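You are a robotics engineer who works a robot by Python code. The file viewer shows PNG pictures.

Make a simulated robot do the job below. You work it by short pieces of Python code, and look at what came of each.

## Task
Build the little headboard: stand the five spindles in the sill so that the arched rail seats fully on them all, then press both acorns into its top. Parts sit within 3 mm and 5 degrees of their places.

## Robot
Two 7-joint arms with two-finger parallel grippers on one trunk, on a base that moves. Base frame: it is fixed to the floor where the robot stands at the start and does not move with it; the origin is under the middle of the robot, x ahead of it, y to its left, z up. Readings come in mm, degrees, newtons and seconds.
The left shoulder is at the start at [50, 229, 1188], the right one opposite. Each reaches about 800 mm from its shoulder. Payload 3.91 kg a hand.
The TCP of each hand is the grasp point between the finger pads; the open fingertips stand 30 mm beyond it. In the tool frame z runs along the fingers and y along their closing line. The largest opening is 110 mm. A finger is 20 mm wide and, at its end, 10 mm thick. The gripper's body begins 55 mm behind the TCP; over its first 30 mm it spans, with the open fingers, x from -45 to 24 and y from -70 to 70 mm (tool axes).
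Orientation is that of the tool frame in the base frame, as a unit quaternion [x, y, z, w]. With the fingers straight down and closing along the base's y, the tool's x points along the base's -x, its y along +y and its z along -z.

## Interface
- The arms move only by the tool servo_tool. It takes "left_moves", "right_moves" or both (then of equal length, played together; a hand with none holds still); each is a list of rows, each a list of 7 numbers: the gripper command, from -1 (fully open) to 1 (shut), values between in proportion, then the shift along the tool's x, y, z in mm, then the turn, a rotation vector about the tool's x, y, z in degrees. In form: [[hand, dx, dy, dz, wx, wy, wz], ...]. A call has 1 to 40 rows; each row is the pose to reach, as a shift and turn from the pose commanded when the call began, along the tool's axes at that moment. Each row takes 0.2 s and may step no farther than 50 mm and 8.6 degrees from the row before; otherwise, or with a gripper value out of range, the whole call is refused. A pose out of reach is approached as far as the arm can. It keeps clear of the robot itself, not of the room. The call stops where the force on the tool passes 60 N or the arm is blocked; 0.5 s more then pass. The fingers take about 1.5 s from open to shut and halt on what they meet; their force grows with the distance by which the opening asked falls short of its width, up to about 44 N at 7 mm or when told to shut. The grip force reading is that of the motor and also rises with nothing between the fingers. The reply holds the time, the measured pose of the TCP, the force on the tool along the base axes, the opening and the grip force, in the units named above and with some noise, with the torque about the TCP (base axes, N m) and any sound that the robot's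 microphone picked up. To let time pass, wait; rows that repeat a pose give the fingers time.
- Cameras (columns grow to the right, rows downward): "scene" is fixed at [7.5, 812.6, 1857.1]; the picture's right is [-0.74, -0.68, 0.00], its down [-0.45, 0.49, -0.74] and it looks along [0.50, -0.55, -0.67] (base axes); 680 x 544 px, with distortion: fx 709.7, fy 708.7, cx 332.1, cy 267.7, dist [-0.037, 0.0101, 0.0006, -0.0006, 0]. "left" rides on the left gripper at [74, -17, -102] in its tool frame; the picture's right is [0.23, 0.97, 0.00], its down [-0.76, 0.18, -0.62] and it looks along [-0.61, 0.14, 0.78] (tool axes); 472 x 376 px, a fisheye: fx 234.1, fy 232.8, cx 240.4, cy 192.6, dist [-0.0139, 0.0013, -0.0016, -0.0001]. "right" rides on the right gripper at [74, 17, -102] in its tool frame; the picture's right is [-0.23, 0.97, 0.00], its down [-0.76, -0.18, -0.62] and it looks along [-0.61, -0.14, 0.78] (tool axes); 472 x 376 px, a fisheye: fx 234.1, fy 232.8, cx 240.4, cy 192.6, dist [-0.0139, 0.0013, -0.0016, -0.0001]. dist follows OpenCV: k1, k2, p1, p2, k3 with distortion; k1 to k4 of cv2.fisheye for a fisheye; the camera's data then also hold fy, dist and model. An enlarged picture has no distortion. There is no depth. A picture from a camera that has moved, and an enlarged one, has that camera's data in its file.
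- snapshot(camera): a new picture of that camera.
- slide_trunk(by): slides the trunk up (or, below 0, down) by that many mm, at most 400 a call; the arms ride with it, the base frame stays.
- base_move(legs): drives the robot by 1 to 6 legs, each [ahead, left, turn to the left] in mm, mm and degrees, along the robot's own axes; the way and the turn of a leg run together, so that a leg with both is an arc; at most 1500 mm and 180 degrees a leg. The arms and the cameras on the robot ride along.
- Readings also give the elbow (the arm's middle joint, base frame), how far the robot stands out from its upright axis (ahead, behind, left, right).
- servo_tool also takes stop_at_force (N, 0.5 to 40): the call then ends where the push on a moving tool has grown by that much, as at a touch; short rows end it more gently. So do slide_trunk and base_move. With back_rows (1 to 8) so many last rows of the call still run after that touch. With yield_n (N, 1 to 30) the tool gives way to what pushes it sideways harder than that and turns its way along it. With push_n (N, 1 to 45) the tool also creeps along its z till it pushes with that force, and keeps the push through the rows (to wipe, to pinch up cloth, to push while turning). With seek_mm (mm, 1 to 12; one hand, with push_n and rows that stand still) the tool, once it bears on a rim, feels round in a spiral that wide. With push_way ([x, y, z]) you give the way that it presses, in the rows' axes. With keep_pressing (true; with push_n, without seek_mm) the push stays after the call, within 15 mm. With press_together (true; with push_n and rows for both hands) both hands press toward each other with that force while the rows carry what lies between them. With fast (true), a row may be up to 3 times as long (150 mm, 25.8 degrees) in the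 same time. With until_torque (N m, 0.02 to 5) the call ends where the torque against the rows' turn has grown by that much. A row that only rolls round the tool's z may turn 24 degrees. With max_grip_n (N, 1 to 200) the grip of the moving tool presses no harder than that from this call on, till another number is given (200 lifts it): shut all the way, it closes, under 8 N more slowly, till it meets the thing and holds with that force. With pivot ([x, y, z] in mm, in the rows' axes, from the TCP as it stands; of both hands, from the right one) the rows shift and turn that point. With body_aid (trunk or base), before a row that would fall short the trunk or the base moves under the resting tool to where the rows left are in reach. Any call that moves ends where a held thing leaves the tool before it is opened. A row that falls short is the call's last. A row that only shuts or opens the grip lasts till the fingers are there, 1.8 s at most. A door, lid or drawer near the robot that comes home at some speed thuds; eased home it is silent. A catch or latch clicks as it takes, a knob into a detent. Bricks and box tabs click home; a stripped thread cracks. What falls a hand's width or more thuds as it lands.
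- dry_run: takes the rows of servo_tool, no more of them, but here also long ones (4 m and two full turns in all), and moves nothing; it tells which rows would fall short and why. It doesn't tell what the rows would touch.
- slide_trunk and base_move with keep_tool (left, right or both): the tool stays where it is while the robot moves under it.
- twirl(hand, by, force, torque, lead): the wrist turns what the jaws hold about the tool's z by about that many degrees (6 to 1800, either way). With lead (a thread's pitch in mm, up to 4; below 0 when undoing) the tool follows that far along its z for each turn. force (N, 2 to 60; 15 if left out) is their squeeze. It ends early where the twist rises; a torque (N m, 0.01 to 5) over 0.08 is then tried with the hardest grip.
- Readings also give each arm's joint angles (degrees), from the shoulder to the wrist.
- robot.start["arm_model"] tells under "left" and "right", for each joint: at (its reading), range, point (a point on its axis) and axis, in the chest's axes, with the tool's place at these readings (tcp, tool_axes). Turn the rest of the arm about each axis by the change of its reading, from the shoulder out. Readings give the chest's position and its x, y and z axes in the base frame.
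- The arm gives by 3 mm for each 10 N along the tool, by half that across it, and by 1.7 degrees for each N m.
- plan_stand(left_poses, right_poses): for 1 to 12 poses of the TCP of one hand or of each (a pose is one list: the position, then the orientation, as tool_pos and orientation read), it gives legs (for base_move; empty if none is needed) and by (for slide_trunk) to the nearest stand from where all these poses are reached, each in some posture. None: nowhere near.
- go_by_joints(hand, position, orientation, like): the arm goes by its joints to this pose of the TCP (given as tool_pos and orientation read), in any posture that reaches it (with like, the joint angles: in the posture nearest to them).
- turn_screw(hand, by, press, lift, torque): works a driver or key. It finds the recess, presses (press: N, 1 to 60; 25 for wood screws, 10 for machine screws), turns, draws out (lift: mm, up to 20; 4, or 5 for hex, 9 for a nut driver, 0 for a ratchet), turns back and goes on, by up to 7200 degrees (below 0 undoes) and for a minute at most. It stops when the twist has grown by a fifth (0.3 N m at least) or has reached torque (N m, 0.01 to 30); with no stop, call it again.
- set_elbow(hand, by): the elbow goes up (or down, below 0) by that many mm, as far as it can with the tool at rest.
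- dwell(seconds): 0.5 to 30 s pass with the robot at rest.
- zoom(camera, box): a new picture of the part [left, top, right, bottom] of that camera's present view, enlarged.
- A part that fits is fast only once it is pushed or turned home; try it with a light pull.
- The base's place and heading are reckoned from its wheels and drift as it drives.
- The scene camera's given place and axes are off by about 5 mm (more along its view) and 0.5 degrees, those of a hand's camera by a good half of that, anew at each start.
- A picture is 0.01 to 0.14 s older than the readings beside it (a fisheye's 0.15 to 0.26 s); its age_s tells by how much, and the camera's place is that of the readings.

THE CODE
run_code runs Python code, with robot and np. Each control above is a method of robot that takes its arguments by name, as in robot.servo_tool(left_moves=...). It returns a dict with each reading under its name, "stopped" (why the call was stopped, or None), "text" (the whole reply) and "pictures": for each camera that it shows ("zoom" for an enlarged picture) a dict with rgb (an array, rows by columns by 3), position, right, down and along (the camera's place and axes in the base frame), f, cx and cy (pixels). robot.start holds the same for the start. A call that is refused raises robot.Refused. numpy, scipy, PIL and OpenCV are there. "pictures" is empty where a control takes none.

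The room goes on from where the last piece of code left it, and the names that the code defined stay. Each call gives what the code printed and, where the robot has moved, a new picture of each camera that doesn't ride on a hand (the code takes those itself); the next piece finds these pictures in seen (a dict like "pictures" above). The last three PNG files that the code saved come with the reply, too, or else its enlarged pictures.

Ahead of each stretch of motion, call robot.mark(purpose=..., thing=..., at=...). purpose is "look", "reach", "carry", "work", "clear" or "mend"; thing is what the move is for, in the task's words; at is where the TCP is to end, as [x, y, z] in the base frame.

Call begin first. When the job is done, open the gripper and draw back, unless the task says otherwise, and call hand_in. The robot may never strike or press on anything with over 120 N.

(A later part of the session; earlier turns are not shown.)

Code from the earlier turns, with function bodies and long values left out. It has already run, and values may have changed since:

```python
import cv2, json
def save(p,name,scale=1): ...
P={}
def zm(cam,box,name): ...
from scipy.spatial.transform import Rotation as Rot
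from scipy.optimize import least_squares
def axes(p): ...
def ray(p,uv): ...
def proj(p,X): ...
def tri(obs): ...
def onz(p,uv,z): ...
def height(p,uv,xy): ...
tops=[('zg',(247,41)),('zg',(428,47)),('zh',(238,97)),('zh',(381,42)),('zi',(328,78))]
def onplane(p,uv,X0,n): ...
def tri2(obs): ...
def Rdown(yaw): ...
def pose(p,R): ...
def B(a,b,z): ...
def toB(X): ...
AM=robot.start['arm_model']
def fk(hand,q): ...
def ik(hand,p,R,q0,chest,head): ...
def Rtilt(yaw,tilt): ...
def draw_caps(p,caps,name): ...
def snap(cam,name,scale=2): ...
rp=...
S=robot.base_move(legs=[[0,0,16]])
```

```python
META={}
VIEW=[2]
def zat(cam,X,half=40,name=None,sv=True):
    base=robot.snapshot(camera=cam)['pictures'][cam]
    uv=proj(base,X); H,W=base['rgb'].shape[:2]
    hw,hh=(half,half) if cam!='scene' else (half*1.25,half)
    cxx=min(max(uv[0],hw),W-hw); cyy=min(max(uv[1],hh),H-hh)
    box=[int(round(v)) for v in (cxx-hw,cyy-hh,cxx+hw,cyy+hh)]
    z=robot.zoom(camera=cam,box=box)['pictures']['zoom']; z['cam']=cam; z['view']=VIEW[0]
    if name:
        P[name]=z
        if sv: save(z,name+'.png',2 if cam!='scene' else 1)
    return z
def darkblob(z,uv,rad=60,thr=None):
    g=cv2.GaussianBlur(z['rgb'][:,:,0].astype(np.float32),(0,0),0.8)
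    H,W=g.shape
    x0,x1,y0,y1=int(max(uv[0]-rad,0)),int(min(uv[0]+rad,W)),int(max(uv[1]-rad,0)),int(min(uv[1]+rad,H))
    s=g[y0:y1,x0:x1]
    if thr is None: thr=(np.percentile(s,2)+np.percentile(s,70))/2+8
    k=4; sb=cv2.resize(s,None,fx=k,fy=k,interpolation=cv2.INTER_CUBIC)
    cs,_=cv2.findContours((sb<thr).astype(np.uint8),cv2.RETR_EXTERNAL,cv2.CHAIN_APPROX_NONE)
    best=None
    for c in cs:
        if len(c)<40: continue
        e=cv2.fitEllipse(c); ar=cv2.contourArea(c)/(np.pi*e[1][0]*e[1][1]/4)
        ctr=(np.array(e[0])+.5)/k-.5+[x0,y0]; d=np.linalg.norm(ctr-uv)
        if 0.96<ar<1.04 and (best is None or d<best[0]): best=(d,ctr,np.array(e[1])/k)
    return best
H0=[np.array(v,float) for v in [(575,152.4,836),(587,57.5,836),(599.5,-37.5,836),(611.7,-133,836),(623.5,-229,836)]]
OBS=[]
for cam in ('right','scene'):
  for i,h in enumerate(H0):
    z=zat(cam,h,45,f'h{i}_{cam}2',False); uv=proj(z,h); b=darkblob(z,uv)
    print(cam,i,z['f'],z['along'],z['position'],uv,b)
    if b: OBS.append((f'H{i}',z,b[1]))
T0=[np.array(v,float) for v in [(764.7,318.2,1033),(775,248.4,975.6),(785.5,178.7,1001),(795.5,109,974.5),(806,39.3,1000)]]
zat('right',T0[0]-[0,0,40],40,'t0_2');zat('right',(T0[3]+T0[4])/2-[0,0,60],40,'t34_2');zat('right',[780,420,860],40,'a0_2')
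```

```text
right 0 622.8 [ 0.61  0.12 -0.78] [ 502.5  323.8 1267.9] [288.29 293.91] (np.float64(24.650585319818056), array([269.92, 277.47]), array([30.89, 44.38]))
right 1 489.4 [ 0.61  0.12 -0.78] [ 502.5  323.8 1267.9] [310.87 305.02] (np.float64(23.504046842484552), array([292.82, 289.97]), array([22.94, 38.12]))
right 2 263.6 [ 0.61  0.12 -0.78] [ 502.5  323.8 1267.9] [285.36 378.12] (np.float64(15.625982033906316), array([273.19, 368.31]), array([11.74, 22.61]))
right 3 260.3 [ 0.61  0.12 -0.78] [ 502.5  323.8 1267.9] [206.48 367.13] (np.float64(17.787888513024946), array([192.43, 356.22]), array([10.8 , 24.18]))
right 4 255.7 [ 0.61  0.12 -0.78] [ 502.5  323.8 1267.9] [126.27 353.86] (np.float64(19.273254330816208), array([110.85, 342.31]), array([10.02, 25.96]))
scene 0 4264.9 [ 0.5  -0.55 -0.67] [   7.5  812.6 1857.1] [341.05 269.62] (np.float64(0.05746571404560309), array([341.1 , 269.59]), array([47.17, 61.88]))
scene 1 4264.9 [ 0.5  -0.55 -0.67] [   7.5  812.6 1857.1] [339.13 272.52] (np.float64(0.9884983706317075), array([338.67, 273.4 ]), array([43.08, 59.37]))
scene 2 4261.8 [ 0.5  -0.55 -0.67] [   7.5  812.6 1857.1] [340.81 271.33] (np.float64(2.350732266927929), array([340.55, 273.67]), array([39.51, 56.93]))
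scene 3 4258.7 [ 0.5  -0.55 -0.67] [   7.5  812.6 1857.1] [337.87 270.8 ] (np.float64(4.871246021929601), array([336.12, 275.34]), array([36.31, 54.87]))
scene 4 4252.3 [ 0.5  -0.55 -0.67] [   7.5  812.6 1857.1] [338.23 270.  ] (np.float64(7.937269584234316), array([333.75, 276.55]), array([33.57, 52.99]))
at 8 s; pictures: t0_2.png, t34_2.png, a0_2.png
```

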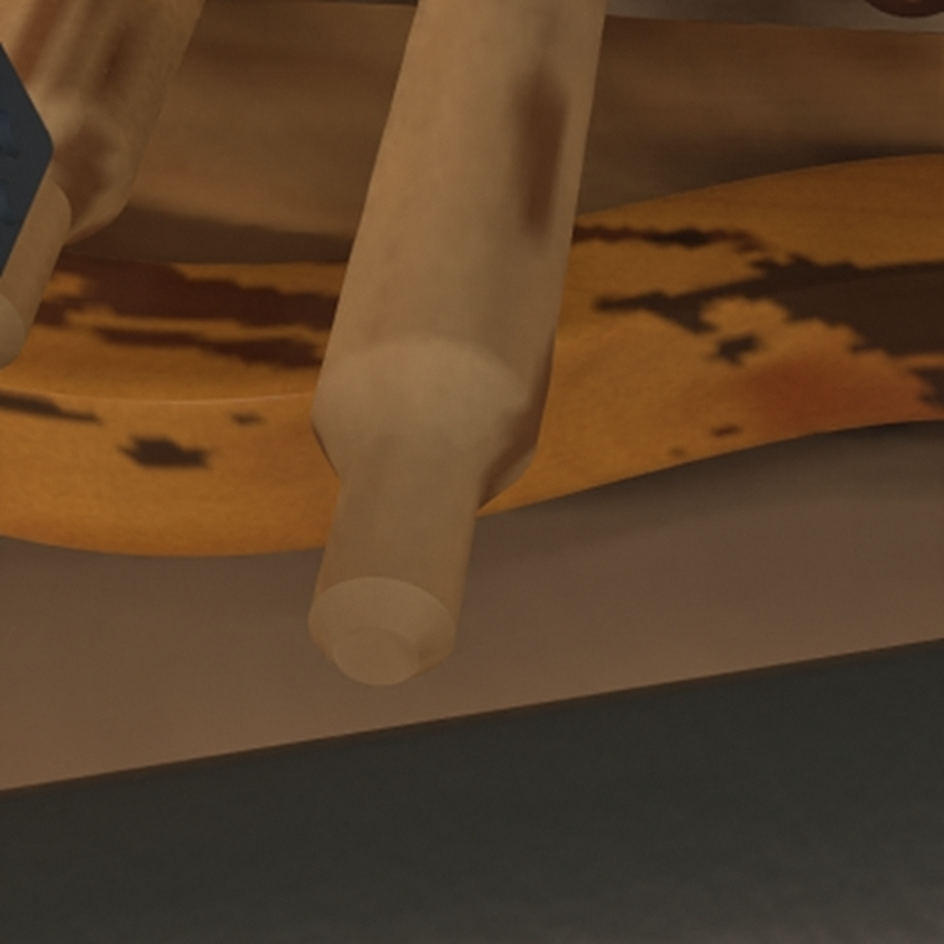

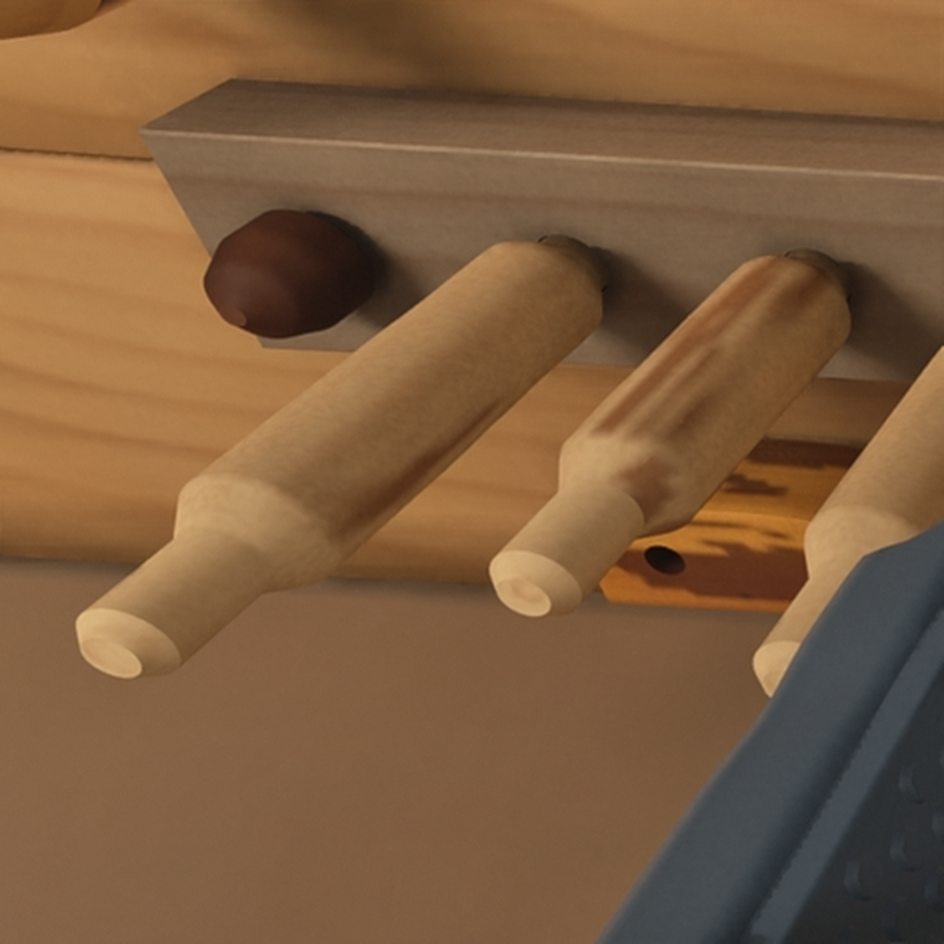

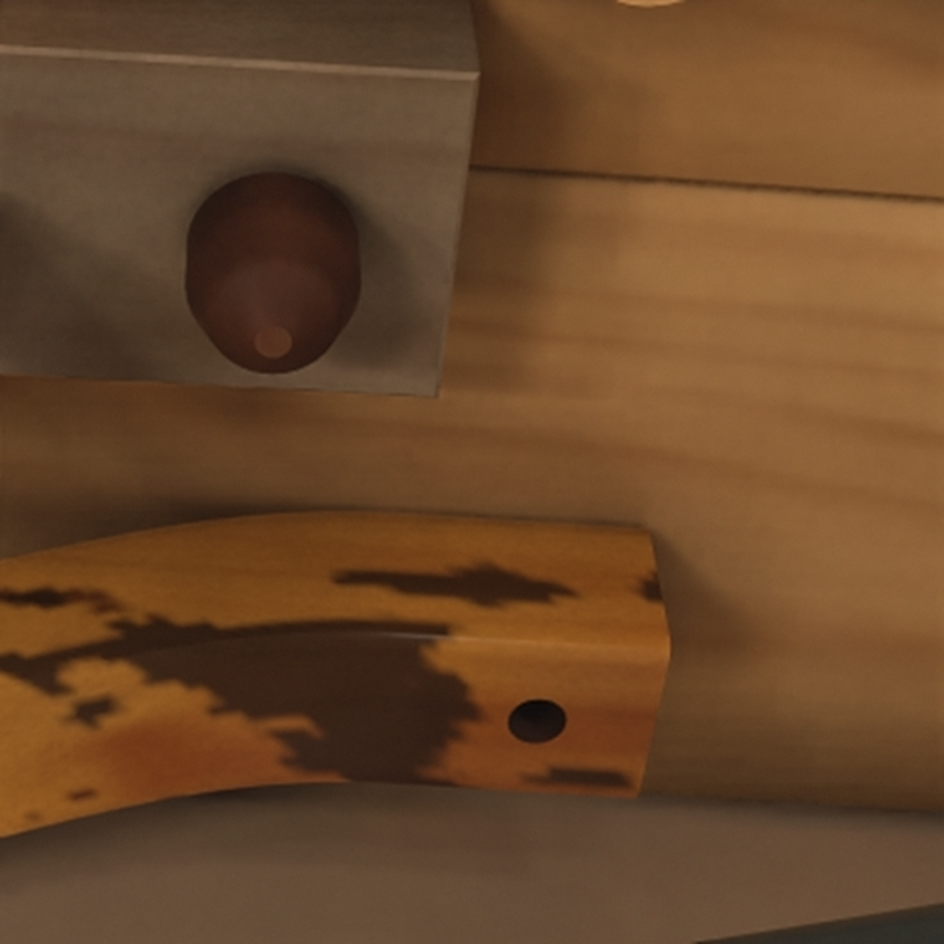

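```python
for nm,tp,qq in [('r0',[415.9,-12.5,1166.7],[0,1,0,0]),('r1',[606.5,229.5,1167.5],[-.077,.997,0,0]),('r2',S['right_tool_pos'],S['right_orientation'])]:
    Rr=Rot.from_quat(qq);print(Rr.inv().apply(P[nm]['position']-np.array(tp)), np.round(Rr.inv().apply(axes(P[nm]).T),4).tolist())
print(repr(S['right_tool_pos']),repr(list(S['right_orientation'])), list(S['right_joint angles']))
for k in ['za','zb','zc','zd','zg','zh','zi','zj','s_sillR','s_sillL','zs']: P[k]['cam']='scene';P[k]['view']=0
for k in ['ze','zk','zt','r0']: P[k]['cam']='right';P[k]['view']=0
for k in ['r1','r1_sill']: P[k]['cam']='right';P[k]['view']=1
P['r2']['cam']='right';P['r2']['view']=2
def ob(lm,name,uv,s=None):
    z=P[name]
    if s is None: s=1 if z['cam']=='scene' else 2
    OBS.append((lm,z,(np.array(uv,float)+.5)/s-.5))
for i,t in enumerate(tops): ob(f'T{i}',*t)
ob('T0','t0_2',(376,656));ob('T4','t34_2',(111,659));ob('T3','t34_2',(523,597))
ob('A1','t34_2',(234,317));ob('A0','a0_2',(272,342));ob('A0','zj',(548,222.5));ob('A1','zi',(455,283))
ob('K0','zj',(572,427));ob('K0','a0_2',(479,75));ob('K1','zj',(404,329));ob('K1','a0_2',(438,396));ob('K2','zi',(590,345));ob('K2','t34_2',(141,131))
for lm,nm,uv in [('RL','zj',(151,265)),('RL','a0_2',(268,360)),('RR','zi',(121,337)),('RR','t34_2',(332,280)),('RL','zt',(103,261)),('BH','s_sillR',(31,111)),('BH','ze',(191,359)),('BH','r1_sill',(323,443))]:
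    b=darkblob(P[nm],np.array(uv,float),rad=28 if P[nm]['cam']=='scene' else (20 if P[nm]['view']==2 else 8));print(lm,nm,b)
    OBS.append((lm,P[nm],b[1] if b else np.array(uv,float)))
for nm,lst in [('ze',[None,(266,231),(190.5,255),(120,277),(55,297)]),('r1_sill',[(429,338),(375,351),(323,364),(275,376),(229,387)])]:
    for i,uv in enumerate(lst):
        if uv:
            b=darkblob(P[nm],np.array(uv,float),rad=13);print(nm,i,b)
            if b:OBS.append((f'H{i}',P[nm],b[1]))
ob('T0','r1',(613,427));ob('T1','r1',(514,392));ob('T2','r1',(425,428));ob('T3','r1',(351,419))
CAL={}
def corr(z,cal=None):
    cal=cal or CAL; A=axes(z);o=np.array(z['position'],float)
    if z['cam']=='scene':
        c=cal['scene'];return o+c[:3],Rot.from_rotvec(np.radians(c[3:])).as_matrix()@A
    c=cal[z['cam']];o=o+A@c[:3];A=A@Rot.from_rotvec(np.radians(c[3:])).as_matrix()
    c=cal.get(('v',z['view']),np.zeros(6));return o+c[:3],Rot.from_rotvec(np.radians(c[3:])).as_matrix()@A
def cp(z):
    if isinstance(z,str):z=P[z]
    o,A=corr(z);w=dict(z);w['position']=o;w['right'],w['down'],w['along']=A.T;return w
LM={}
def BA(verbose=True,sp=0.5,sr=0.08):
    lms=sorted({o[0] for o in OBS if len({(q[1]['cam'],q[1]['view'] if q[1]['cam']!='scene' else 0) for q in OBS if q[0]==o[0]})>1})
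    ob_=[o for o in OBS if o[0] in lms]
    views=sorted({o[1]['view'] for o in ob_ if o[1]['cam']!='scene'})
    keys=['scene','right']+[('v',v) for v in views]
    sig={'scene':[15,15,6,.6,.6,1.5],'right':[3,3,4,.35,.35,.35]}
    for v in views: sig[('v',v)]=[15,15,1,.15,.15,1.5] if v<2 else [sp]*3+[sr]*3
    dirs=[axes(z).T@ray(z,uv)[1] for _,z,uv in ob_]
    for l in lms:
        if l not in LM: LM[l]=tri([(z,uv) for m,z,uv in ob_ if m==l])[0]
    x0=np.concatenate([CAL.get(k,np.zeros(6)) for k in keys]+[LM[l] for l in lms])
    grp={}
    for j,(l,z,uv) in enumerate(ob_): grp.setdefault((z['cam'],z['view'] if z['cam']!='scene' else 0),[]).append(j)
    li=np.array([lms.index(o[0]) for o in ob_]);D=np.array(dirs)
    w=np.array([1/np.hypot((1.0 if o[1]['cam']=='scene' else 0.6)/o[1]['f'],0.0001 if o[1]['cam']=='scene' else 0.0004) for o in ob_])
    sg=np.concatenate([sig[k] for k in keys]);nk=6*len(keys)
    def f(x):
        cal={k:x[6*i:6*i+6] for i,k in enumerate(keys)};X=x[nk:].reshape(-1,3);r=np.zeros((len(ob_),3))
        for g,js in grp.items():
            o,A=corr(ob_[js[0]][1],cal);c=(X[li[js]]-o)@A;c/=np.linalg.norm(c,axis=1)[:,None];r[js]=(c-D[js])*w[js,None]
        hz=np.array([X[lms.index(f'H{i}'),2] for i in range(5)])
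        kz=np.array([X[lms.index(f'K{i}'),2] for i in range(3)])
        return np.r_[r.ravel(),x[:nk]/sg,(hz-hz.mean())/0.2,(kz-kz.mean())/0.5]
    s=least_squares(f,x0,loss='soft_l1',f_scale=2,x_scale='jac')
    cov=np.linalg.inv(s.jac.T@s.jac);sd=np.sqrt(np.diag(cov))
    for i,k in enumerate(keys): CAL[k]=s.x[6*i:6*i+6]
    for i,l in enumerate(lms): LM[l]=s.x[nk+3*i:nk+3*i+3]
    r=np.linalg.norm(s.fun[:3*len(ob_)].reshape(-1,3),axis=1)
    if verbose:
        for i,k in enumerate(keys): print(k,CAL[k],sd[6*i:6*i+6] if i<2 else '')
        for i,l in enumerate(lms): print(l,LM[l],toB(LM[l]),sd[nk+3*i:nk+3*i+3])
    print('rms',np.sqrt((r**2).mean()),[(ob_[j][0],ob_[j][1]['cam'],ob_[j][1]['view'],round(r[j],1)) for j in np.argsort(-r)[:4]])
BA()
```

```text
[  73.8   14.8 -102.2] [[-0.2272, 0.9739, 0.0002], [-0.7615, -0.1775, -0.6234], [-0.607, -0.1418, 0.7819]]
[  74.04   17.17 -101.2 ] [[-0.2284, 0.9736, -0.0002], [-0.7619, -0.1788, -0.6225], [-0.6061, -0.142, 0.7826]]
[  74.36   15.34 -100.4 ] [[-0.2294, 0.9733, -0.0015], [-0.7611, -0.1803, -0.6231], [-0.6068, -0.1418, 0.7821]]
[576.5, 340.8, 1167.5] [-0.213, 0.977, 0.0, 0.0] [104.9, 15.3, -77.6, 90.7, -74.8, 105.7, -100.8]
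RL zj (np.float64(0.17720561026602377), array([150.96, 264.83]), array([29.79, 42.38]))
RL a0_2 (np.float64(0.21776836899145474), array([268.17, 360.13]), array([21.66, 29.23]))
RR zi None
RR t34_2 (np.float64(16.725211984582987), array([333.48, 263.34]), array([ 2.39, 17.6 ]))
RL zt (np.float64(0.6314378950062692), array([102.55, 260.56]), array([ 6.21, 13.29]))
BH s_sillR (np.float64(0.5463532581733764), array([ 30.94, 110.46]), array([15.46, 23.87]))
BH ze (np.float64(0.9828127154553279), array([190.02, 358.97]), array([4.01, 5.41]))
BH r1_sill (np.float64(2.641076170572447), array([325.44, 444.  ]), array([3.78, 5.17]))
ze 1 (np.float64(0.4976650601822532), array([266.08, 230.51]), array([13.4 , 16.16]))
ze 2 (np.float64(0.8443250516573163), array([189.83, 254.49]), array([12.79, 14.82]))
ze 3 (np.float64(0.5978280138424544), array([119.62, 276.54]), array([11.62, 14.24]))
ze 4 (np.float64(0.18947922866309366), array([ 54.83, 296.91]), array([10.32, 14.26]))
r1_sill 0 (np.float64(0.7375443609624732), array([429.66, 337.67]), array([11.15, 13.77]))
r1_sill 1 (np.float64(0.17375560782398078), array([374.89, 351.13]), array([10.03, 13.75]))
r1_sill 2 (np.float64(0.49371372852892675), array([323.46, 363.82]), array([ 8.9 , 13.71]))
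r1_sill 3 (np.float64(0.327903528489019), array([275.09, 375.68]), array([ 7.93, 13.98]))
r1_sill 4 (np.float64(0.49327931718686896), array([229.49, 386.91]), array([ 7.2 , 14.18]))
scene [-2.21 -0.05 -0.91 -0.24 -0.21 -0.6 ] [7.66 7.48 5.47 0.17 0.27 0.35]
right [-0.05  0.28 -0.12  0.04 -0.14 -0.14] [2.95 2.91 3.93 0.25 0.24 0.28]
('v', 0) [-2.73 -4.4  -0.15  0.    0.02 -0.36] 
('v', 1) [ 0.91 -1.93  0.26  0.01 -0.03 -0.34] 
('v', 2) [ 0.    0.01 -0.02 -0.01  0.    0.  ] 
A0 [750.18 376.63 869.63] [791.96 278.26 869.63] [5.36 3.61 6.73]
A1 [805.53 -39.22 872.05] [ 794.02 -141.26  872.05] [11.11 11.77 13.23]
BH [710.52 -72.35 901.31] [ 695.57 -162.05  901.31] [5.66 5.94 6.55]
H0 [568.08 144.03 842.82] [581.78  70.68 842.82] [4.38 3.95 6.98]
H1 [579.14  49.4  842.82] [580.72 -24.59 842.82] [4.63 4.69 6.98]
H2 [590.34 -45.29 842.83] [ 579.8  -119.93  842.83] [4.95 5.55 6.98]
H3 [ 601.48 -139.87  842.82] [ 578.83 -215.16  842.82] [5.31 6.51 6.98]
H4 [ 612.59 -234.55  842.82] [ 577.83 -310.49  842.82] [5.73 7.54 6.98]
K0 [710.24 406.41 833.19] [756.12 312.87 833.19] [5.1  3.58 7.05]
K1 [778.63 416.14 832.56] [825.2  313.83 832.56] [5.68 3.78 7.06]
K2 [776.49 -79.98 832.78] [ 760.03 -177.99  832.78] [6.37 6.43 7.07]
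RL [851.62 455.4  838.27] [902.59 343.5  838.27] [6.27 4.1  7.05]
RR [911.98  28.4  826.34] [908.2  -87.71 826.34] [12.25  9.95 14.01]
T0 [ 760.08  307.11 1036.91] [ 792.94  208.04 1036.91] [5.27 3.52 5.33]
T1 [767.12 238.92 983.26] [791.27 139.51 983.26] [5.59 3.89 6.02]
T2 [ 778.58  168.07 1006.9 ] [ 793.62   67.77 1006.9 ] [5.93 4.4  6.13]
T3 [788.15  98.21 980.83] [794.24  -2.73 980.83] [6.63 5.27 6.86]
T4 [ 795.23   31.1  1009.3 ] [ 792.73  -70.19 1009.3 ] [6.86 6.19 6.65]
rms 2.4175514960680453 [('RR', 'right', 2, np.float64(16.3)), ('RR', 'scene', 0, np.float64(2.7)), ('K1', 'scene', 0, np.float64(1.7)), ('K0', 'scene', 0, np.float64(1.2))]
at 8 s; pictures: none, as the robot has not moved
```

```python
OBS[:]=[o for o in OBS if not(o[0]=='RR' and o[1]['cam']=='right')]
ob('RR','t34_2',(665,560))
from scipy.spatial.transform import Slerp
def gw(w): return float(np.clip(1-w/55.,-1,1))
CMD={'p':np.array([576.4,340.2,1166.9]),'R':Rot.from_quat(S['right_orientation']),'g':-1.0}
LOG=[]
def meas(r): return np.array(r['right_tool_pos'],float),Rot.from_quat(r['right_orientation'])
def rows_of(poses):
    Ri=CMD['R'].inv()
    return [[float(g)]+[float(v) for v in Ri.apply(p-CMD['p'])]+[float(v) for v in np.degrees((Ri*R).as_rotvec())] for p,R,g in poses]
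def path(wps,R1=None,g1=None,v=42,a=14,blend=40,rspan=(0,1),vend=None,gspan=(0,.7)):
    pts=[CMD['p']]+[np.array(w,float) for w in wps];dense=[pts[0]]
    for i in range(1,len(pts)-1):
        d0=pts[i]-pts[i-1];d1=pts[i+1]-pts[i];bl=blend[i-1] if hasattr(blend,'__len__') else blend
        b0=min(bl,np.linalg.norm(d0)*(.5 if i>1 else .95));b1=min(bl,np.linalg.norm(d1)*(.5 if i<len(pts)-2 else .95))
        A_=pts[i]-d0/np.linalg.norm(d0)*b0;B_=pts[i]+d1/np.linalg.norm(d1)*b1
        for t in np.linspace(0,1,12): dense.append((1-t)**2*A_+2*t*(1-t)*pts[i]+t*t*B_)
    dense.append(pts[-1]);dense=np.array(dense);s=np.r_[0,np.cumsum(np.linalg.norm(np.diff(dense,axis=0),axis=1))];Lg=max(s[-1],1e-6)
    R1=R1 if R1 is not None else CMD['R'];g1=CMD['g'] if g1 is None else g1;sl=Slerp([0,1],Rot.concatenate([CMD['R'],R1]))
    for N in range(1,41):
        k=np.arange(N);st=np.minimum(np.minimum((k+.7)*a,(N-k-.4)*a),v)
        if st.sum()<Lg: continue
        f=np.cumsum(st)/st.sum();fr=np.clip((f-rspan[0])/(rspan[1]-rspan[0]),0,1)
        if np.degrees((CMD['R'].inv()*R1).magnitude())*np.diff(np.r_[0,fr]).max()<8.2: break
    fg=np.clip(((k+1)/N-gspan[0])/(gspan[1]-gspan[0]),0,1)
    return [(np.array([np.interp(x*Lg,s,dense[:,j]) for j in range(3)]),sl(y),CMD['g']+(g1-CMD['g'])*z) for x,y,z in zip(f,fr,fg)]
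def show(r):
    p,R=meas(r);e=np.degrees((R*CMD['R'].inv()).as_rotvec())
    print('t',r['time'],'B',toB(p),'err',toB(p-CMD['p']),'rerr',toB(e),'F',toB(r['right_ft_force']),'M',toB(r['right_moment']),'w',r['right_gripper_width'],r['right_grasp_force'],'chest',r['chest position'])
    print('  q',r['right_joint angles'])
    known=('time','left_','right_tool','right_orient','right_ft_force:','right_moment','right_gripper','right_grasp','right_joint','right_elbow','trunk','robot x','stands','chest','stops so')
    for l in r['text'].split('\n'):
        if not l.startswith(known): print('  >',l)
def run(poses,**kw):
    global S
    r=robot.servo_tool(right_moves=rows_of(poses),**kw);S=r;VIEW[0]+=1
    CMD['p'],CMD['R'],CMD['g']=poses[-1]
    show(r);LOG.append((VIEW[0],dict(CMD),{k:v for k,v in r.items() if k!='pictures'}))
    if r['stopped'] or 'push_n' in kw or 'yield_n' in kw:
        CMD['p'],CMD['R']=meas(r)
    return r
def mark(pu,th,at): robot.mark(purpose=pu,thing=th,at=[float(round(v,1)) for v in at])
tgt=np.r_[LM['T0'][:2],1092]
ps=path([tgt+[0,0,45],tgt],Rdown(7),gw(58),blend=80)
print(len(ps),robot.dry_run(right_moves=rows_of(ps+[(tgt-[0,0,105],Rdown(7),0)]))['text'])
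mark('reach','long spindle',tgt-[0,0,102])
run(ps)
snap('right','r3');zat('right',LM['T0'],45,'t0_3')
```

```text
8 every row is in reach
t 9.8 B [ 793.82  207.62 1091.9 ] err [ 0.88 -0.42 -0.1 ] rerr [ 0.01  0.11 -0.23] F [ 1.   -0.03  0.5 ] M [-0.01  0.01 -0.01] w 58.0 0.0 chest [193.2, 179.6, 1186.7]
  q [100.4, 19.6, -90.3, 63.9, -82.5, 97.3, -117.6]
  > right joints allow a turn about the tool's z of: [290.0, -50.0]
at 10 s; pictures: scene, r3.png, t0_3.png
```

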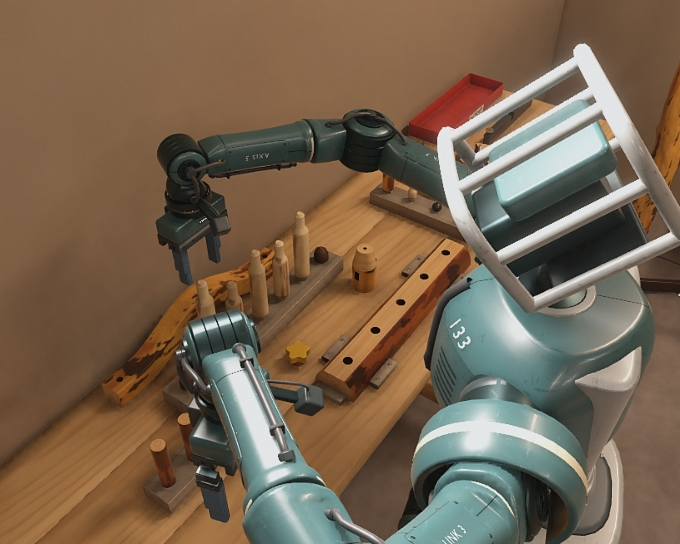

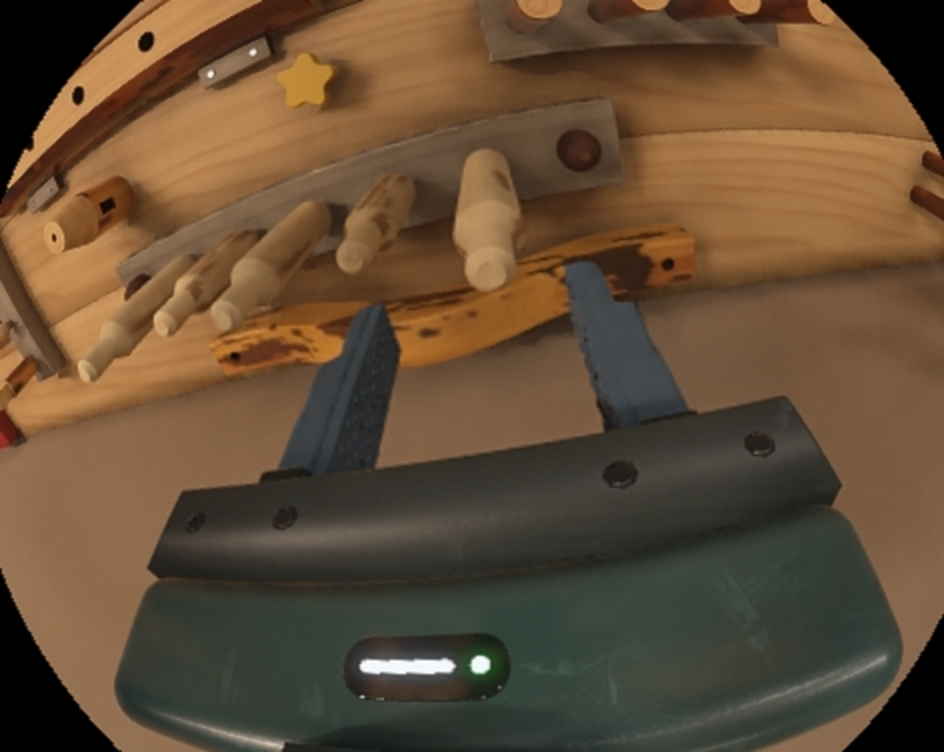

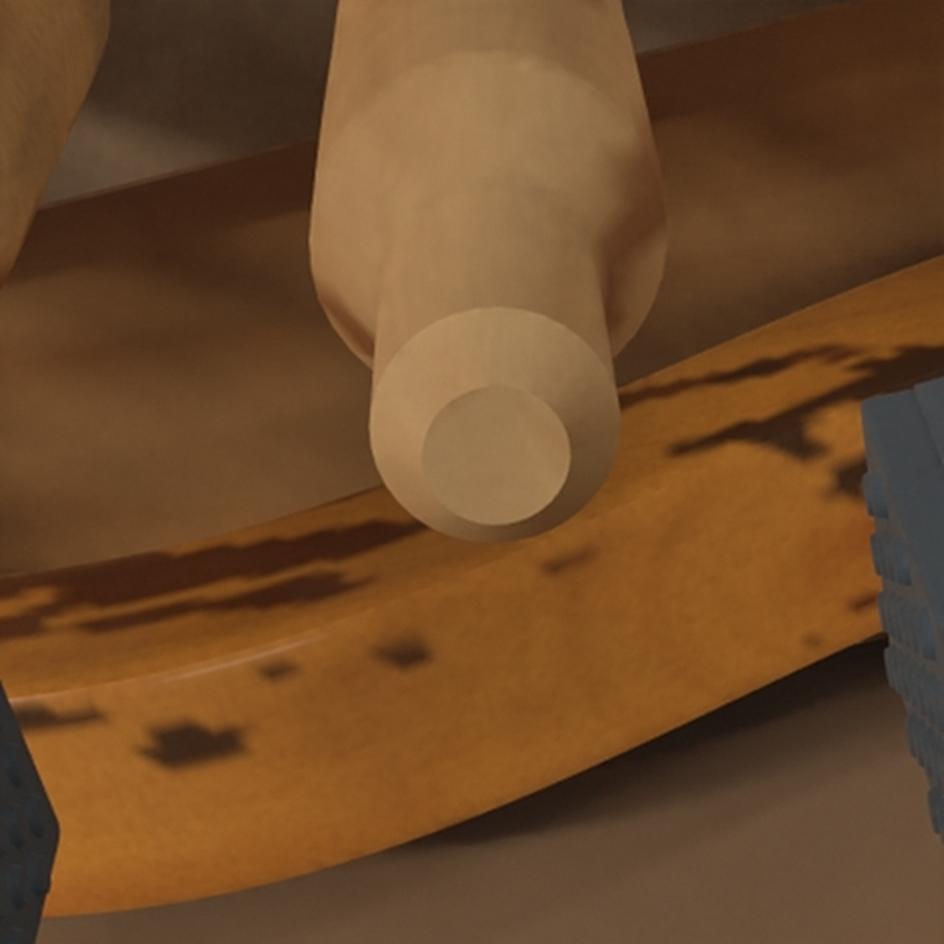

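```python
ob('T0','t0_3',(496,455))
def autohole(lm,half=35,cam='right',rad=None,dia=19.5):
    z=zat(cam,LM[lm],half,f'{lm}_{VIEW[0]}',False);uv=proj(cp(z),LM[lm])
    if not(15<uv[0]<457 and 15<uv[1]<457): print(lm,'out');return
    ring=proj(cp(z),[LM[lm]+dia/2*np.array([np.cos(t),np.sin(t),0]) for t in np.linspace(0,2*np.pi,24,endpoint=False)])
    e=cv2.fitEllipse(ring.astype(np.float32));b=darkblob(z,uv,rad=e[1][1]*.5+z['f']*0.022)
    ok=b is not None and abs(b[2][1]/e[1][1]-1)<.15 and abs(b[2][0]/e[1][0]-1)<.15
    print(lm,uv,np.array(e[1]),b,ok)
    if ok: OBS.append((lm,z,b[1]-(np.array(e[0])-uv)))
autohole('H1');autohole('H2');autohole('RL',dia=12.5);autohole('RR',dia=12.5);autohole('BH',dia=8.4)
zat('right',(LM['T1']+LM['T2'])/2,45,'t12_3');zat('right',(LM['T3']+LM['T4']+LM['K2'])/3,45,'t34_3');zat('right',(LM['A0']+LM['RL'])/2,55,'a0_3')
```

```text
H1 [305.54 298.09] [23.62 48.79] (np.float64(8.751720413931494), array([302.57, 289.85]), array([23.13, 48.64])) True
H2 [198.28 332.32] [19.81 46.  ] (np.float64(9.715891720687248), array([193.08, 324.11]), array([19.36, 45.89])) True
RL [212.48 262.29] [33.69 44.43] (np.float64(8.241305739467725), array([214.95, 254.43]), array([33.51, 44.49])) True
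RR [265.77 242.57] [22.61 35.06] None False
BH [182.34 404.84] [ 5.13 11.63] (np.float64(6.113757078038522), array([177.94, 400.59]), array([ 4.87, 10.8 ])) True
at 10 s; pictures: t12_3.png, t34_3.png, a0_3.png
```

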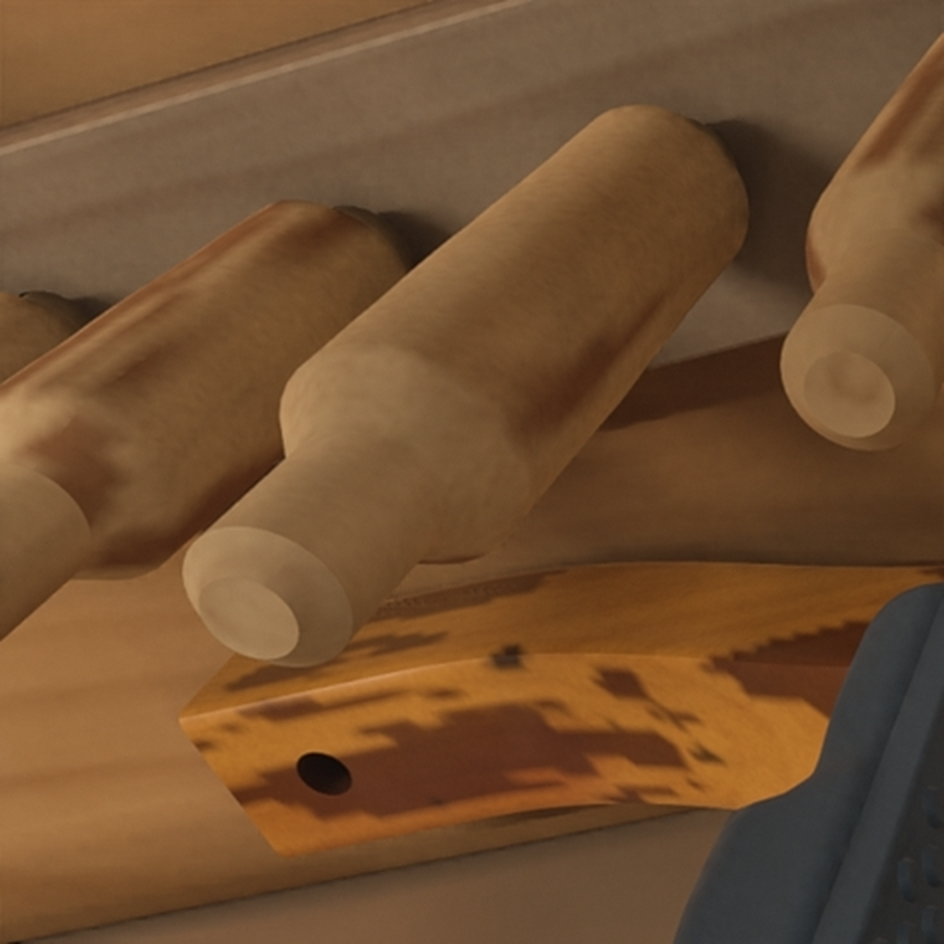

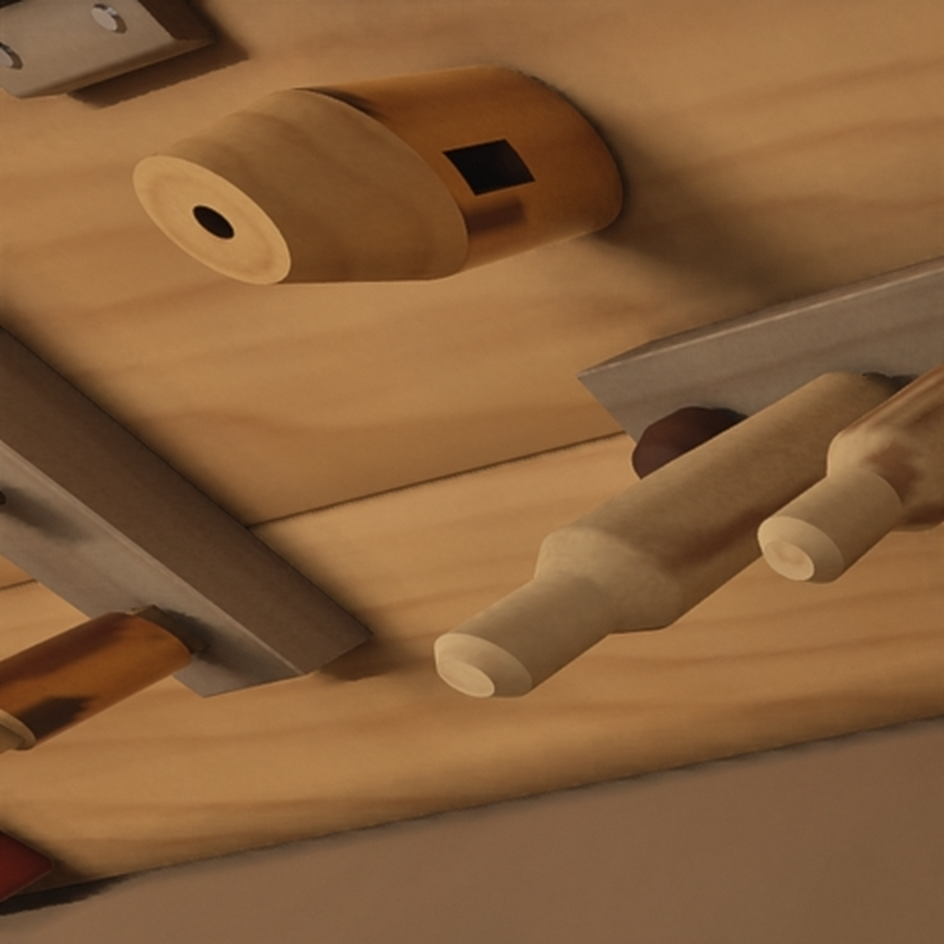

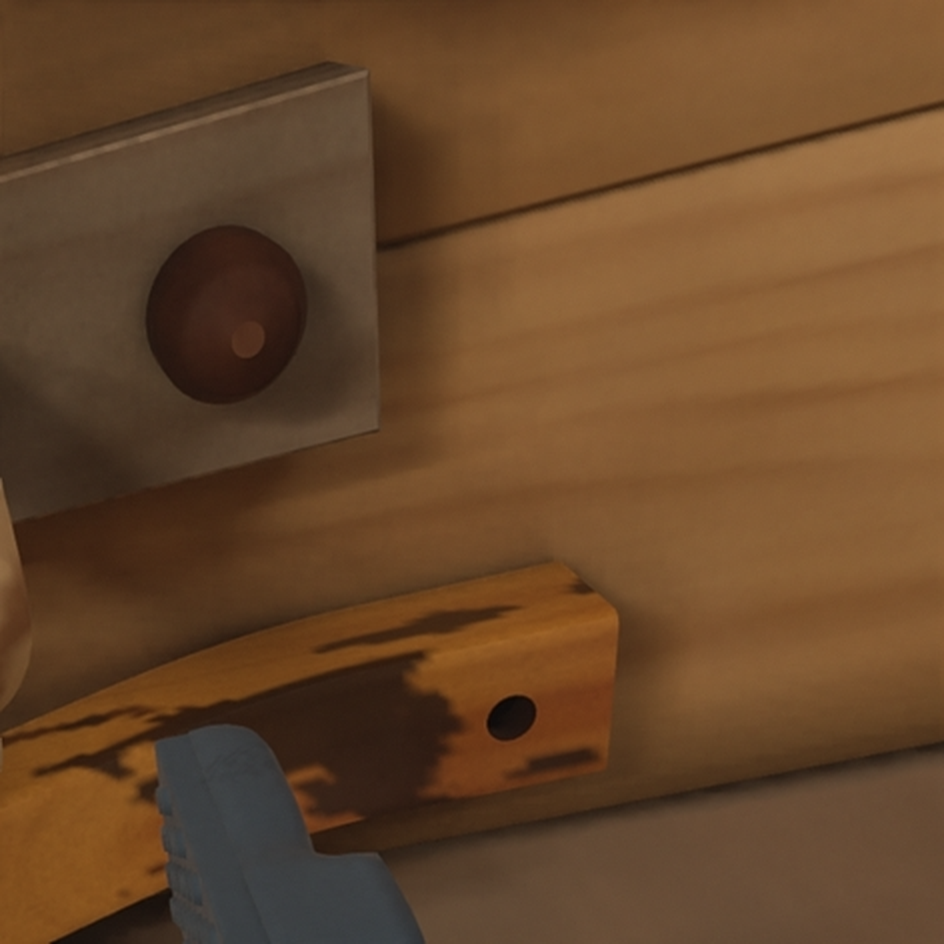

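```python
ob('T1','t12_3',(849,394));ob('T2','t12_3',(249,618));ob('RR','t12_3',(324,774));ob('T3','t34_3',(789,559));ob('T4','t34_3',(466,676));ob('K2','t34_3',(579,376));ob('BH','t34_3',(214,222))
ob('A0','a0_3',(248,340));ob('K0','a0_3',(369,74));ob('K1','a0_3',(380,429))
BA()
zat('right',CMD['p']+[0,0,-15],85,'f_3');zat('scene',CMD['p']+[0,0,-15],45,'sf_3')
```

```text
scene [ 0.16 -3.58 -4.41 -0.2  -0.15 -0.36] [6.05 5.76 4.31 0.14 0.19 0.28]
right [ 1.23  2.67  1.15  0.33  0.17 -0.28] [2.71 2.85 3.37 0.18 0.19 0.24]
('v', 0) [-0.98 -2.03 -0.21 -0.06  0.04 -0.39] 
('v', 1) [-0.03 -0.91  0.2  -0.01 -0.03 -0.37] 
('v', 2) [-0.11  0.21 -0.02 -0.03 -0.   -0.07] 
('v', 3) [ 0.11 -0.2   0.06  0.05  0.01  0.09] 
A0 [747.96 379.88 872.21] [790.17 281.76 872.21] [3.4  3.07 4.27]
A1 [806.   -34.02 872.38] [ 795.14 -136.16  872.38] [ 8.33  9.15 10.82]
BH [710.21 -65.69 903.75] [ 696.1  -155.4   903.75] [2.7  2.55 4.33]
H0 [568.26 148.18 845.52] [582.49  74.77 845.52] [2.62 2.46 4.49]
H1 [579.62  54.29 845.52] [581.82 -19.79 845.52] [2.54 2.41 4.49]
H2 [591.05 -39.57 845.54] [ 581.23 -114.35  845.54] [2.54 2.48 4.49]
H3 [ 602.46 -133.28  845.52] [ 580.64 -208.75  845.52] [2.64 2.68 4.5 ]
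H4 [ 613.82 -227.07  845.52] [ 579.99 -303.23  845.52] [2.81 2.97 4.5 ]
K0 [708.68 409.31 835.32] [754.95 315.95 835.32] [3.45 3.15 4.38]
K1 [776.54 419.14 834.57] [823.51 317.08 834.57] [3.64 3.25 4.39]
K2 [776.12 -73.32 834.85] [ 760.51 -171.34  834.85] [3.04 2.86 4.41]
RL [848.53 458.44 840.46] [899.9  346.91 840.46] [3.92 3.48 4.4 ]
RR [899.65  43.77 842.09] [897.92 -70.9  842.09] [3.82 3.27 4.94]
T0 [ 758.41  310.79 1038.35] [ 791.75  211.91 1038.35] [3.05 2.8  3.84]
T1 [767.54 241.85 982.78] [792.05 142.37 982.78] [2.99 2.67 4.06]
T2 [ 777.55  172.66 1007.96] [ 793.18   72.46 1007.96] [2.89 2.63 4.02]
T3 [786.39 104.26 982.92] [793.26   3.49 982.92] [2.89 2.57 4.08]
T4 [ 796.17   35.43 1008.52] [ 794.22  -66.02 1008.52] [2.87 2.61 4.04]
rms 0.5173544689636276 [('K0', 'scene', 0, np.float64(1.6)), ('K1', 'scene', 0, np.float64(1.4)), ('K0', 'right', 2, np.float64(1.2)), ('T1', 'right', 1, np.float64(1.2))]
at 10 s; pictures: f_3.png, sf_3.png
```

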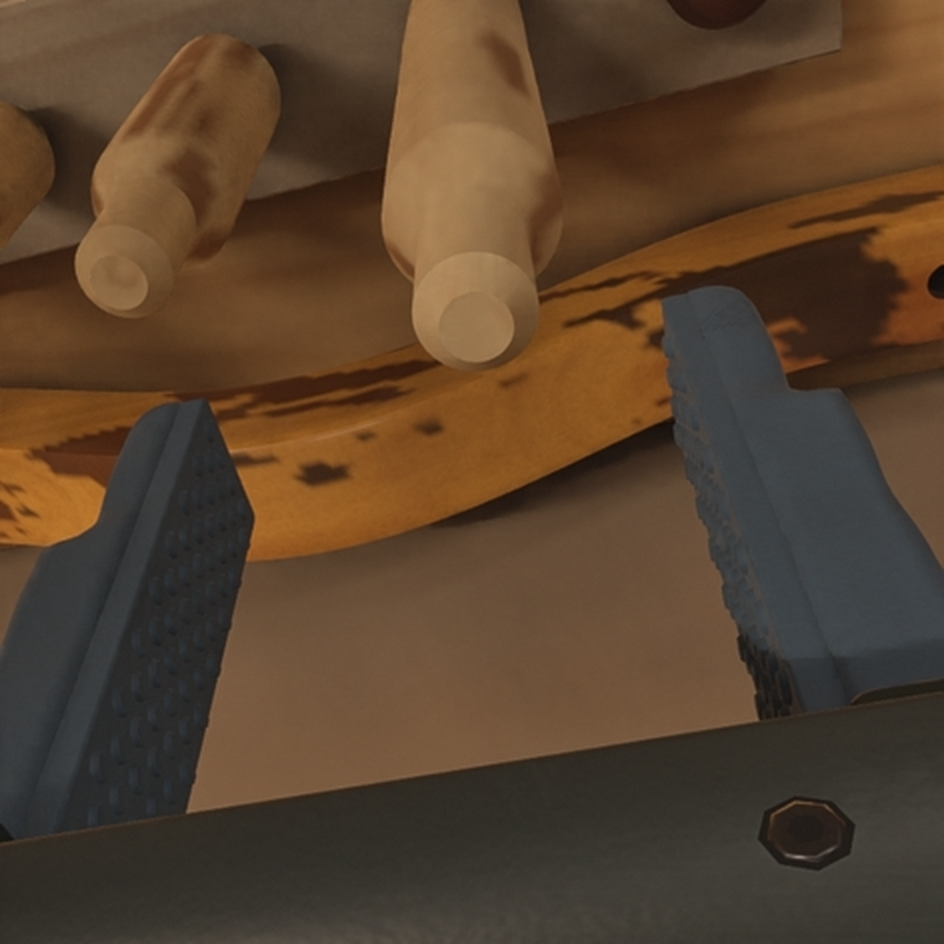

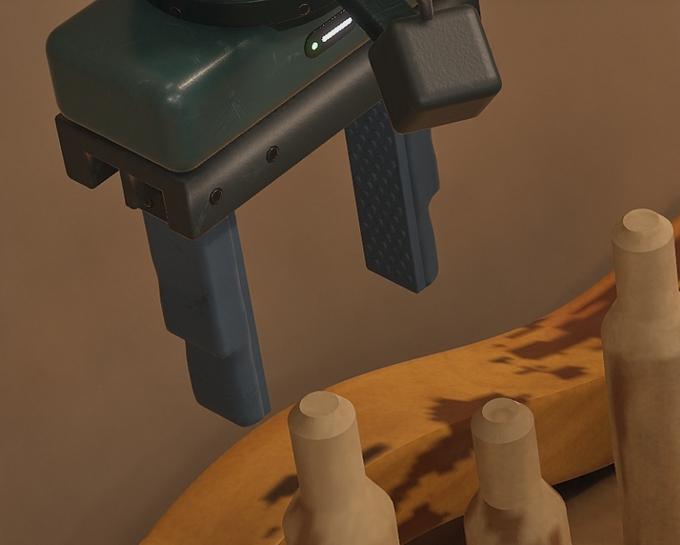

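```python
al=np.array([-0.6066,-0.1419,0.7822]);al/=np.linalg.norm(al);rt=np.array([al[1],-al[0],0]);rt/=np.linalg.norm(rt)
MA=np.array([rt,np.cross(al,rt),al]).T;MP=np.array([74,17,-102.])
print(MA.T)
VP={}
READ={0:(np.array([415.9,-12.5,1166.7]),Rot.from_quat([0,1,0,0])),1:(np.array([606.5,229.5,1167.5]),Rot.from_quat([-.077,.997,0,0])),2:(np.array([576.5,340.8,1167.5]),Rot.from_quat([-.213,.977,0,0]))}
def vp(z):
    v=z['view']
    if v not in VP:
        Rt=Rot.from_matrix(axes(z)@MA.T);pt=np.array(z['position'])-Rt.apply(MP)
        p2,R2=READ[v] if v in READ else meas([l for l in LOG if l[0]==v][0][2])
        VP[v]=((pt+p2)/2,Rot.concatenate([Rt,Rt,R2]).mean())
    return VP[v]
def toolpose(v,cal=None):
    cal=cal or CAL;p,R=VP[v];c=cal.get(('v',v),np.zeros(6));return p+c[:3],Rot.from_rotvec(np.radians(c[3:]))*R
def corr(z,cal=None):
    cal=cal or CAL
    if z['cam']=='scene':
        c=cal['scene'];return np.array(z['position'],float)+c[:3],Rot.from_rotvec(np.radians(c[3:])).as_matrix()@axes(z)
    vp(z);p,R=toolpose(z['view'],cal);c=cal['right']
    return p+R.apply(MP+c[:3]),R.as_matrix()@MA@Rot.from_rotvec(np.radians(c[3:])).as_matrix()
TOBS=[]
def tob(X,name,uv):
    z=P[name];s=1 if z['cam']=='scene' else 2;TOBS.append((np.array(X,float),z,(np.array(uv,float)+.5)/s-.5))
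tob((10,-29,30),'f_3',(206,398));tob((-10,-29,30),'f_3',(255,515));tob((10,29,30),'f_3',(662,298))
tob((10,-29,30),'sf_3',(417,293));tob((-10,-29,30),'sf_3',(366,268));tob((10,29,30),'sf_3',(271,410))
tob((10,-55,30),'r2',(314,323));tob((-10,-55,30),'r2',(334,364));tob((10,55,30),'r2',(647,252))
def BA(verbose=True,sp=0.45,sr=0.06,only=None):
    lms=sorted({o[0] for o in OBS if len({(q[1]['cam'],q[1]['view'] if q[1]['cam']!='scene' else 0) for q in OBS if q[0]==o[0]})>1})
    ob_=[o for o in OBS if o[0] in lms]
    for o in ob_+TOBS:
        if o[1]['cam']!='scene': vp(o[1])
    views=sorted({o[1]['view'] for o in ob_ if o[1]['cam']!='scene'}|{o[1]['view'] for o in TOBS})
    keys=['scene','right']+[('v',v) for v in views]
    sig={'scene':[15,15,6,.6,.6,1.5],'right':[3,3,4,.35,.35,.35]}
    for v in views: sig[('v',v)]=[15,15,1,.15,.15,1.5] if v<2 else [sp]*3+[sr]*3
    D=np.array([axes(z).T@ray(z,uv)[1] for _,z,uv in ob_]);DT=np.array([axes(z).T@ray(z,uv)[1] for _,z,uv in TOBS])
    for l in lms:
        if l not in LM: LM[l]=tri([(cp(z),uv) for m,z,uv in ob_ if m==l])[0]
    x0=np.concatenate([CAL.get(k,np.zeros(6)) for k in keys]+[LM[l] for l in lms])
    grp={}
    for j,(l,z,uv) in enumerate(ob_): grp.setdefault((z['cam'],z['view'] if z['cam']!='scene' else 0),[]).append(j)
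    tg={}
    for j,(l,z,uv) in enumerate(TOBS): tg.setdefault((z['cam'],z['view']),[]).append(j)
    XT=np.array([o[0] for o in TOBS])
    li=np.array([lms.index(o[0]) for o in ob_])
    w=np.array([1/np.hypot((1.0 if o[1]['cam']=='scene' else 0.6)/o[1]['f'],0.0001 if o[1]['cam']=='scene' else 0.0004) for o in ob_])
    sg=np.concatenate([sig[k] for k in keys]);nk=6*len(keys)
    def f(x):
        cal={k:x[6*i:6*i+6] for i,k in enumerate(keys)};X=x[nk:].reshape(-1,3);r=np.zeros((len(ob_),3));rt_=np.zeros((len(TOBS),3))
        for g,js in grp.items():
            o,A=corr(ob_[js[0]][1],cal);c=(X[li[js]]-o)@A;c/=np.linalg.norm(c,axis=1)[:,None];r[js]=(c-D[js])*w[js,None]
        for g,js in tg.items():
            o,A=corr(TOBS[js[0]][1],cal);p,R=toolpose(g[1],cal);c=(p+R.apply(XT[js])-o)@A;d=np.linalg.norm(c,axis=1)[:,None];rt_[js]=(c-DT[js]*d)/0.5
        hz=np.array([X[lms.index(f'H{i}'),2] for i in range(5)]);kz=np.array([X[lms.index(f'K{i}'),2] for i in range(3)])
        return np.r_[r.ravel(),rt_.ravel(),x[:nk]/sg,(hz-hz.mean())/0.2,(kz-kz.mean())/0.5]
    s=least_squares(f,x0,loss='soft_l1',f_scale=2,x_scale='jac',max_nfev=25)
    sd=np.sqrt(np.diag(np.linalg.inv(s.jac.T@s.jac)))
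    for i,k in enumerate(keys): CAL[k]=s.x[6*i:6*i+6]
    for i,l in enumerate(lms): LM[l]=s.x[nk+3*i:nk+3*i+3]
    r=np.linalg.norm(s.fun[:3*len(ob_)].reshape(-1,3),axis=1)
    if verbose:
        for i,k in enumerate(keys):
            if i<2 or i>=len(keys)-3: print(k,CAL[k],sd[6*i:6*i+6] if i<2 else '')
        for i,l in enumerate(lms):
            if only is None or l[0] in only: print(l,toB(LM[l]),sd[nk+3*i:nk+3*i+3])
    print('rms',np.sqrt((r**2).mean()),[(ob_[j][0],ob_[j][1]['cam'],ob_[j][1]['view'],round(float(r[j]),1)) for j in np.argsort(-r)[:4]])
    print('tool res',np.linalg.norm(s.fun[3*len(ob_):3*len(ob_)+3*len(TOBS)].reshape(-1,3),axis=1)*.5)
CAL['right']=np.zeros(6)
BA()
```

```text
[[-0.23  0.97  0.  ]
 [-0.76 -0.18 -0.62]
 [-0.61 -0.14  0.78]]
scene [ 1.65 -5.07 -4.02 -0.13 -0.17 -0.37] [3.72 3.08 3.29 0.13 0.16 0.18]
right [-3.07 -0.05  0.01  0.21  0.15 -0.25] [0.52 0.44 0.69 0.15 0.13 0.15]
('v', 1) [ 0.16 -0.21  0.35 -0.02 -0.02 -0.4 ] 
('v', 2) [ 0.22 -0.11 -0.22 -0.02  0.   -0.09] 
('v', 3) [-0.22  0.12  0.21  0.03  0.    0.08] 
A0 [791.18 281.58 872.91] [1.04 0.69 1.38]
A1 [ 795.18 -134.78  874.03] [ 8.    8.91 10.04]
BH [ 696.8  -154.79  904.3 ] [1.4  1.65 1.58]
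H0 [583.59  74.97 846.06] [0.98 1.01 1.69]
H1 [582.87 -19.41 846.05] [1.1  1.28 1.68]
H2 [ 582.19 -113.78  846.07] [1.31 1.59 1.69]
H3 [ 581.54 -208.    846.06] [1.56 1.93 1.7 ]
H4 [ 580.81 -302.27  846.06] [1.81 2.28 1.7 ]
K0 [756.12 315.74 835.93] [1.06 0.78 1.49]
K1 [824.64 316.84 835.21] [1.22 0.83 1.5 ]
K2 [ 761.25 -170.81  835.5 ] [1.62 1.91 1.55]
RL [901.03 346.58 841.1 ] [1.41 0.98 1.57]
RR [898.28 -70.32 843.29] [2.28 2.13 2.66]
T0 [ 792.14  211.93 1039.2 ] [0.74 0.49 0.94]
T1 [792.44 142.75 984.  ] [0.89 0.69 1.28]
T2 [ 793.53   73.03 1008.9 ] [1.05 1.05 1.38]
T3 [793.76   3.86 983.66] [1.27 1.24 1.41]
T4 [ 794.71  -65.66 1009.12] [1.42 1.52 1.39]
rms 0.5989981559072245 [('K0', 'scene', 0, 1.8), ('K0', 'right', 2, 1.5), ('T4', 'right', 3, 1.3), ('K1', 'scene', 0, 1.2)]
tool res [0.93 0.5  0.49 0.22 0.98 0.75 1.35 1.01 0.8 ]
at 10 s; pictures: none, as the robot has not moved
```

```python
p,R=toolpose(3);print(toB(p-CMD['p']),np.degrees((R*CMD['R'].inv()).as_rotvec()))
CMD['p']=(CMD['p']+p)/2
g0=np.r_[LM['T0'][:2],LM['T0'][2]-46]
mark('reach','long spindle',g0)
ps=path([g0+[0,0,60],g0],Rdown(7),v=30,a=11)
ps+=[(g0,Rdown(7),1.0)]
run(ps)
snap('right','r4');zat('scene',CMD['p'],60,'sf_4')
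```

```text
[-0.06 -0.78 -0.33] [-0.02  0.09 -0.1 ]
t 12.1 B [791.31 212.47 994.2 ] err [-0.83  0.55  1.  ] rerr [ 0.01  0.11 -0.23] F [-0.34 -0.26  0.1 ] M [-0.02 -0.03  0.  ] w 31.1 43.4 chest [193.3, 179.6, 1186.7]
  q [91.5, 20.3, -93.5, 66.5, -87.5, 87.9, -116.1]
  > right joints allow a turn about the tool's z of: [290.0, -50.0]
at 12 s; pictures: scene, r4.png, sf_4.png
```

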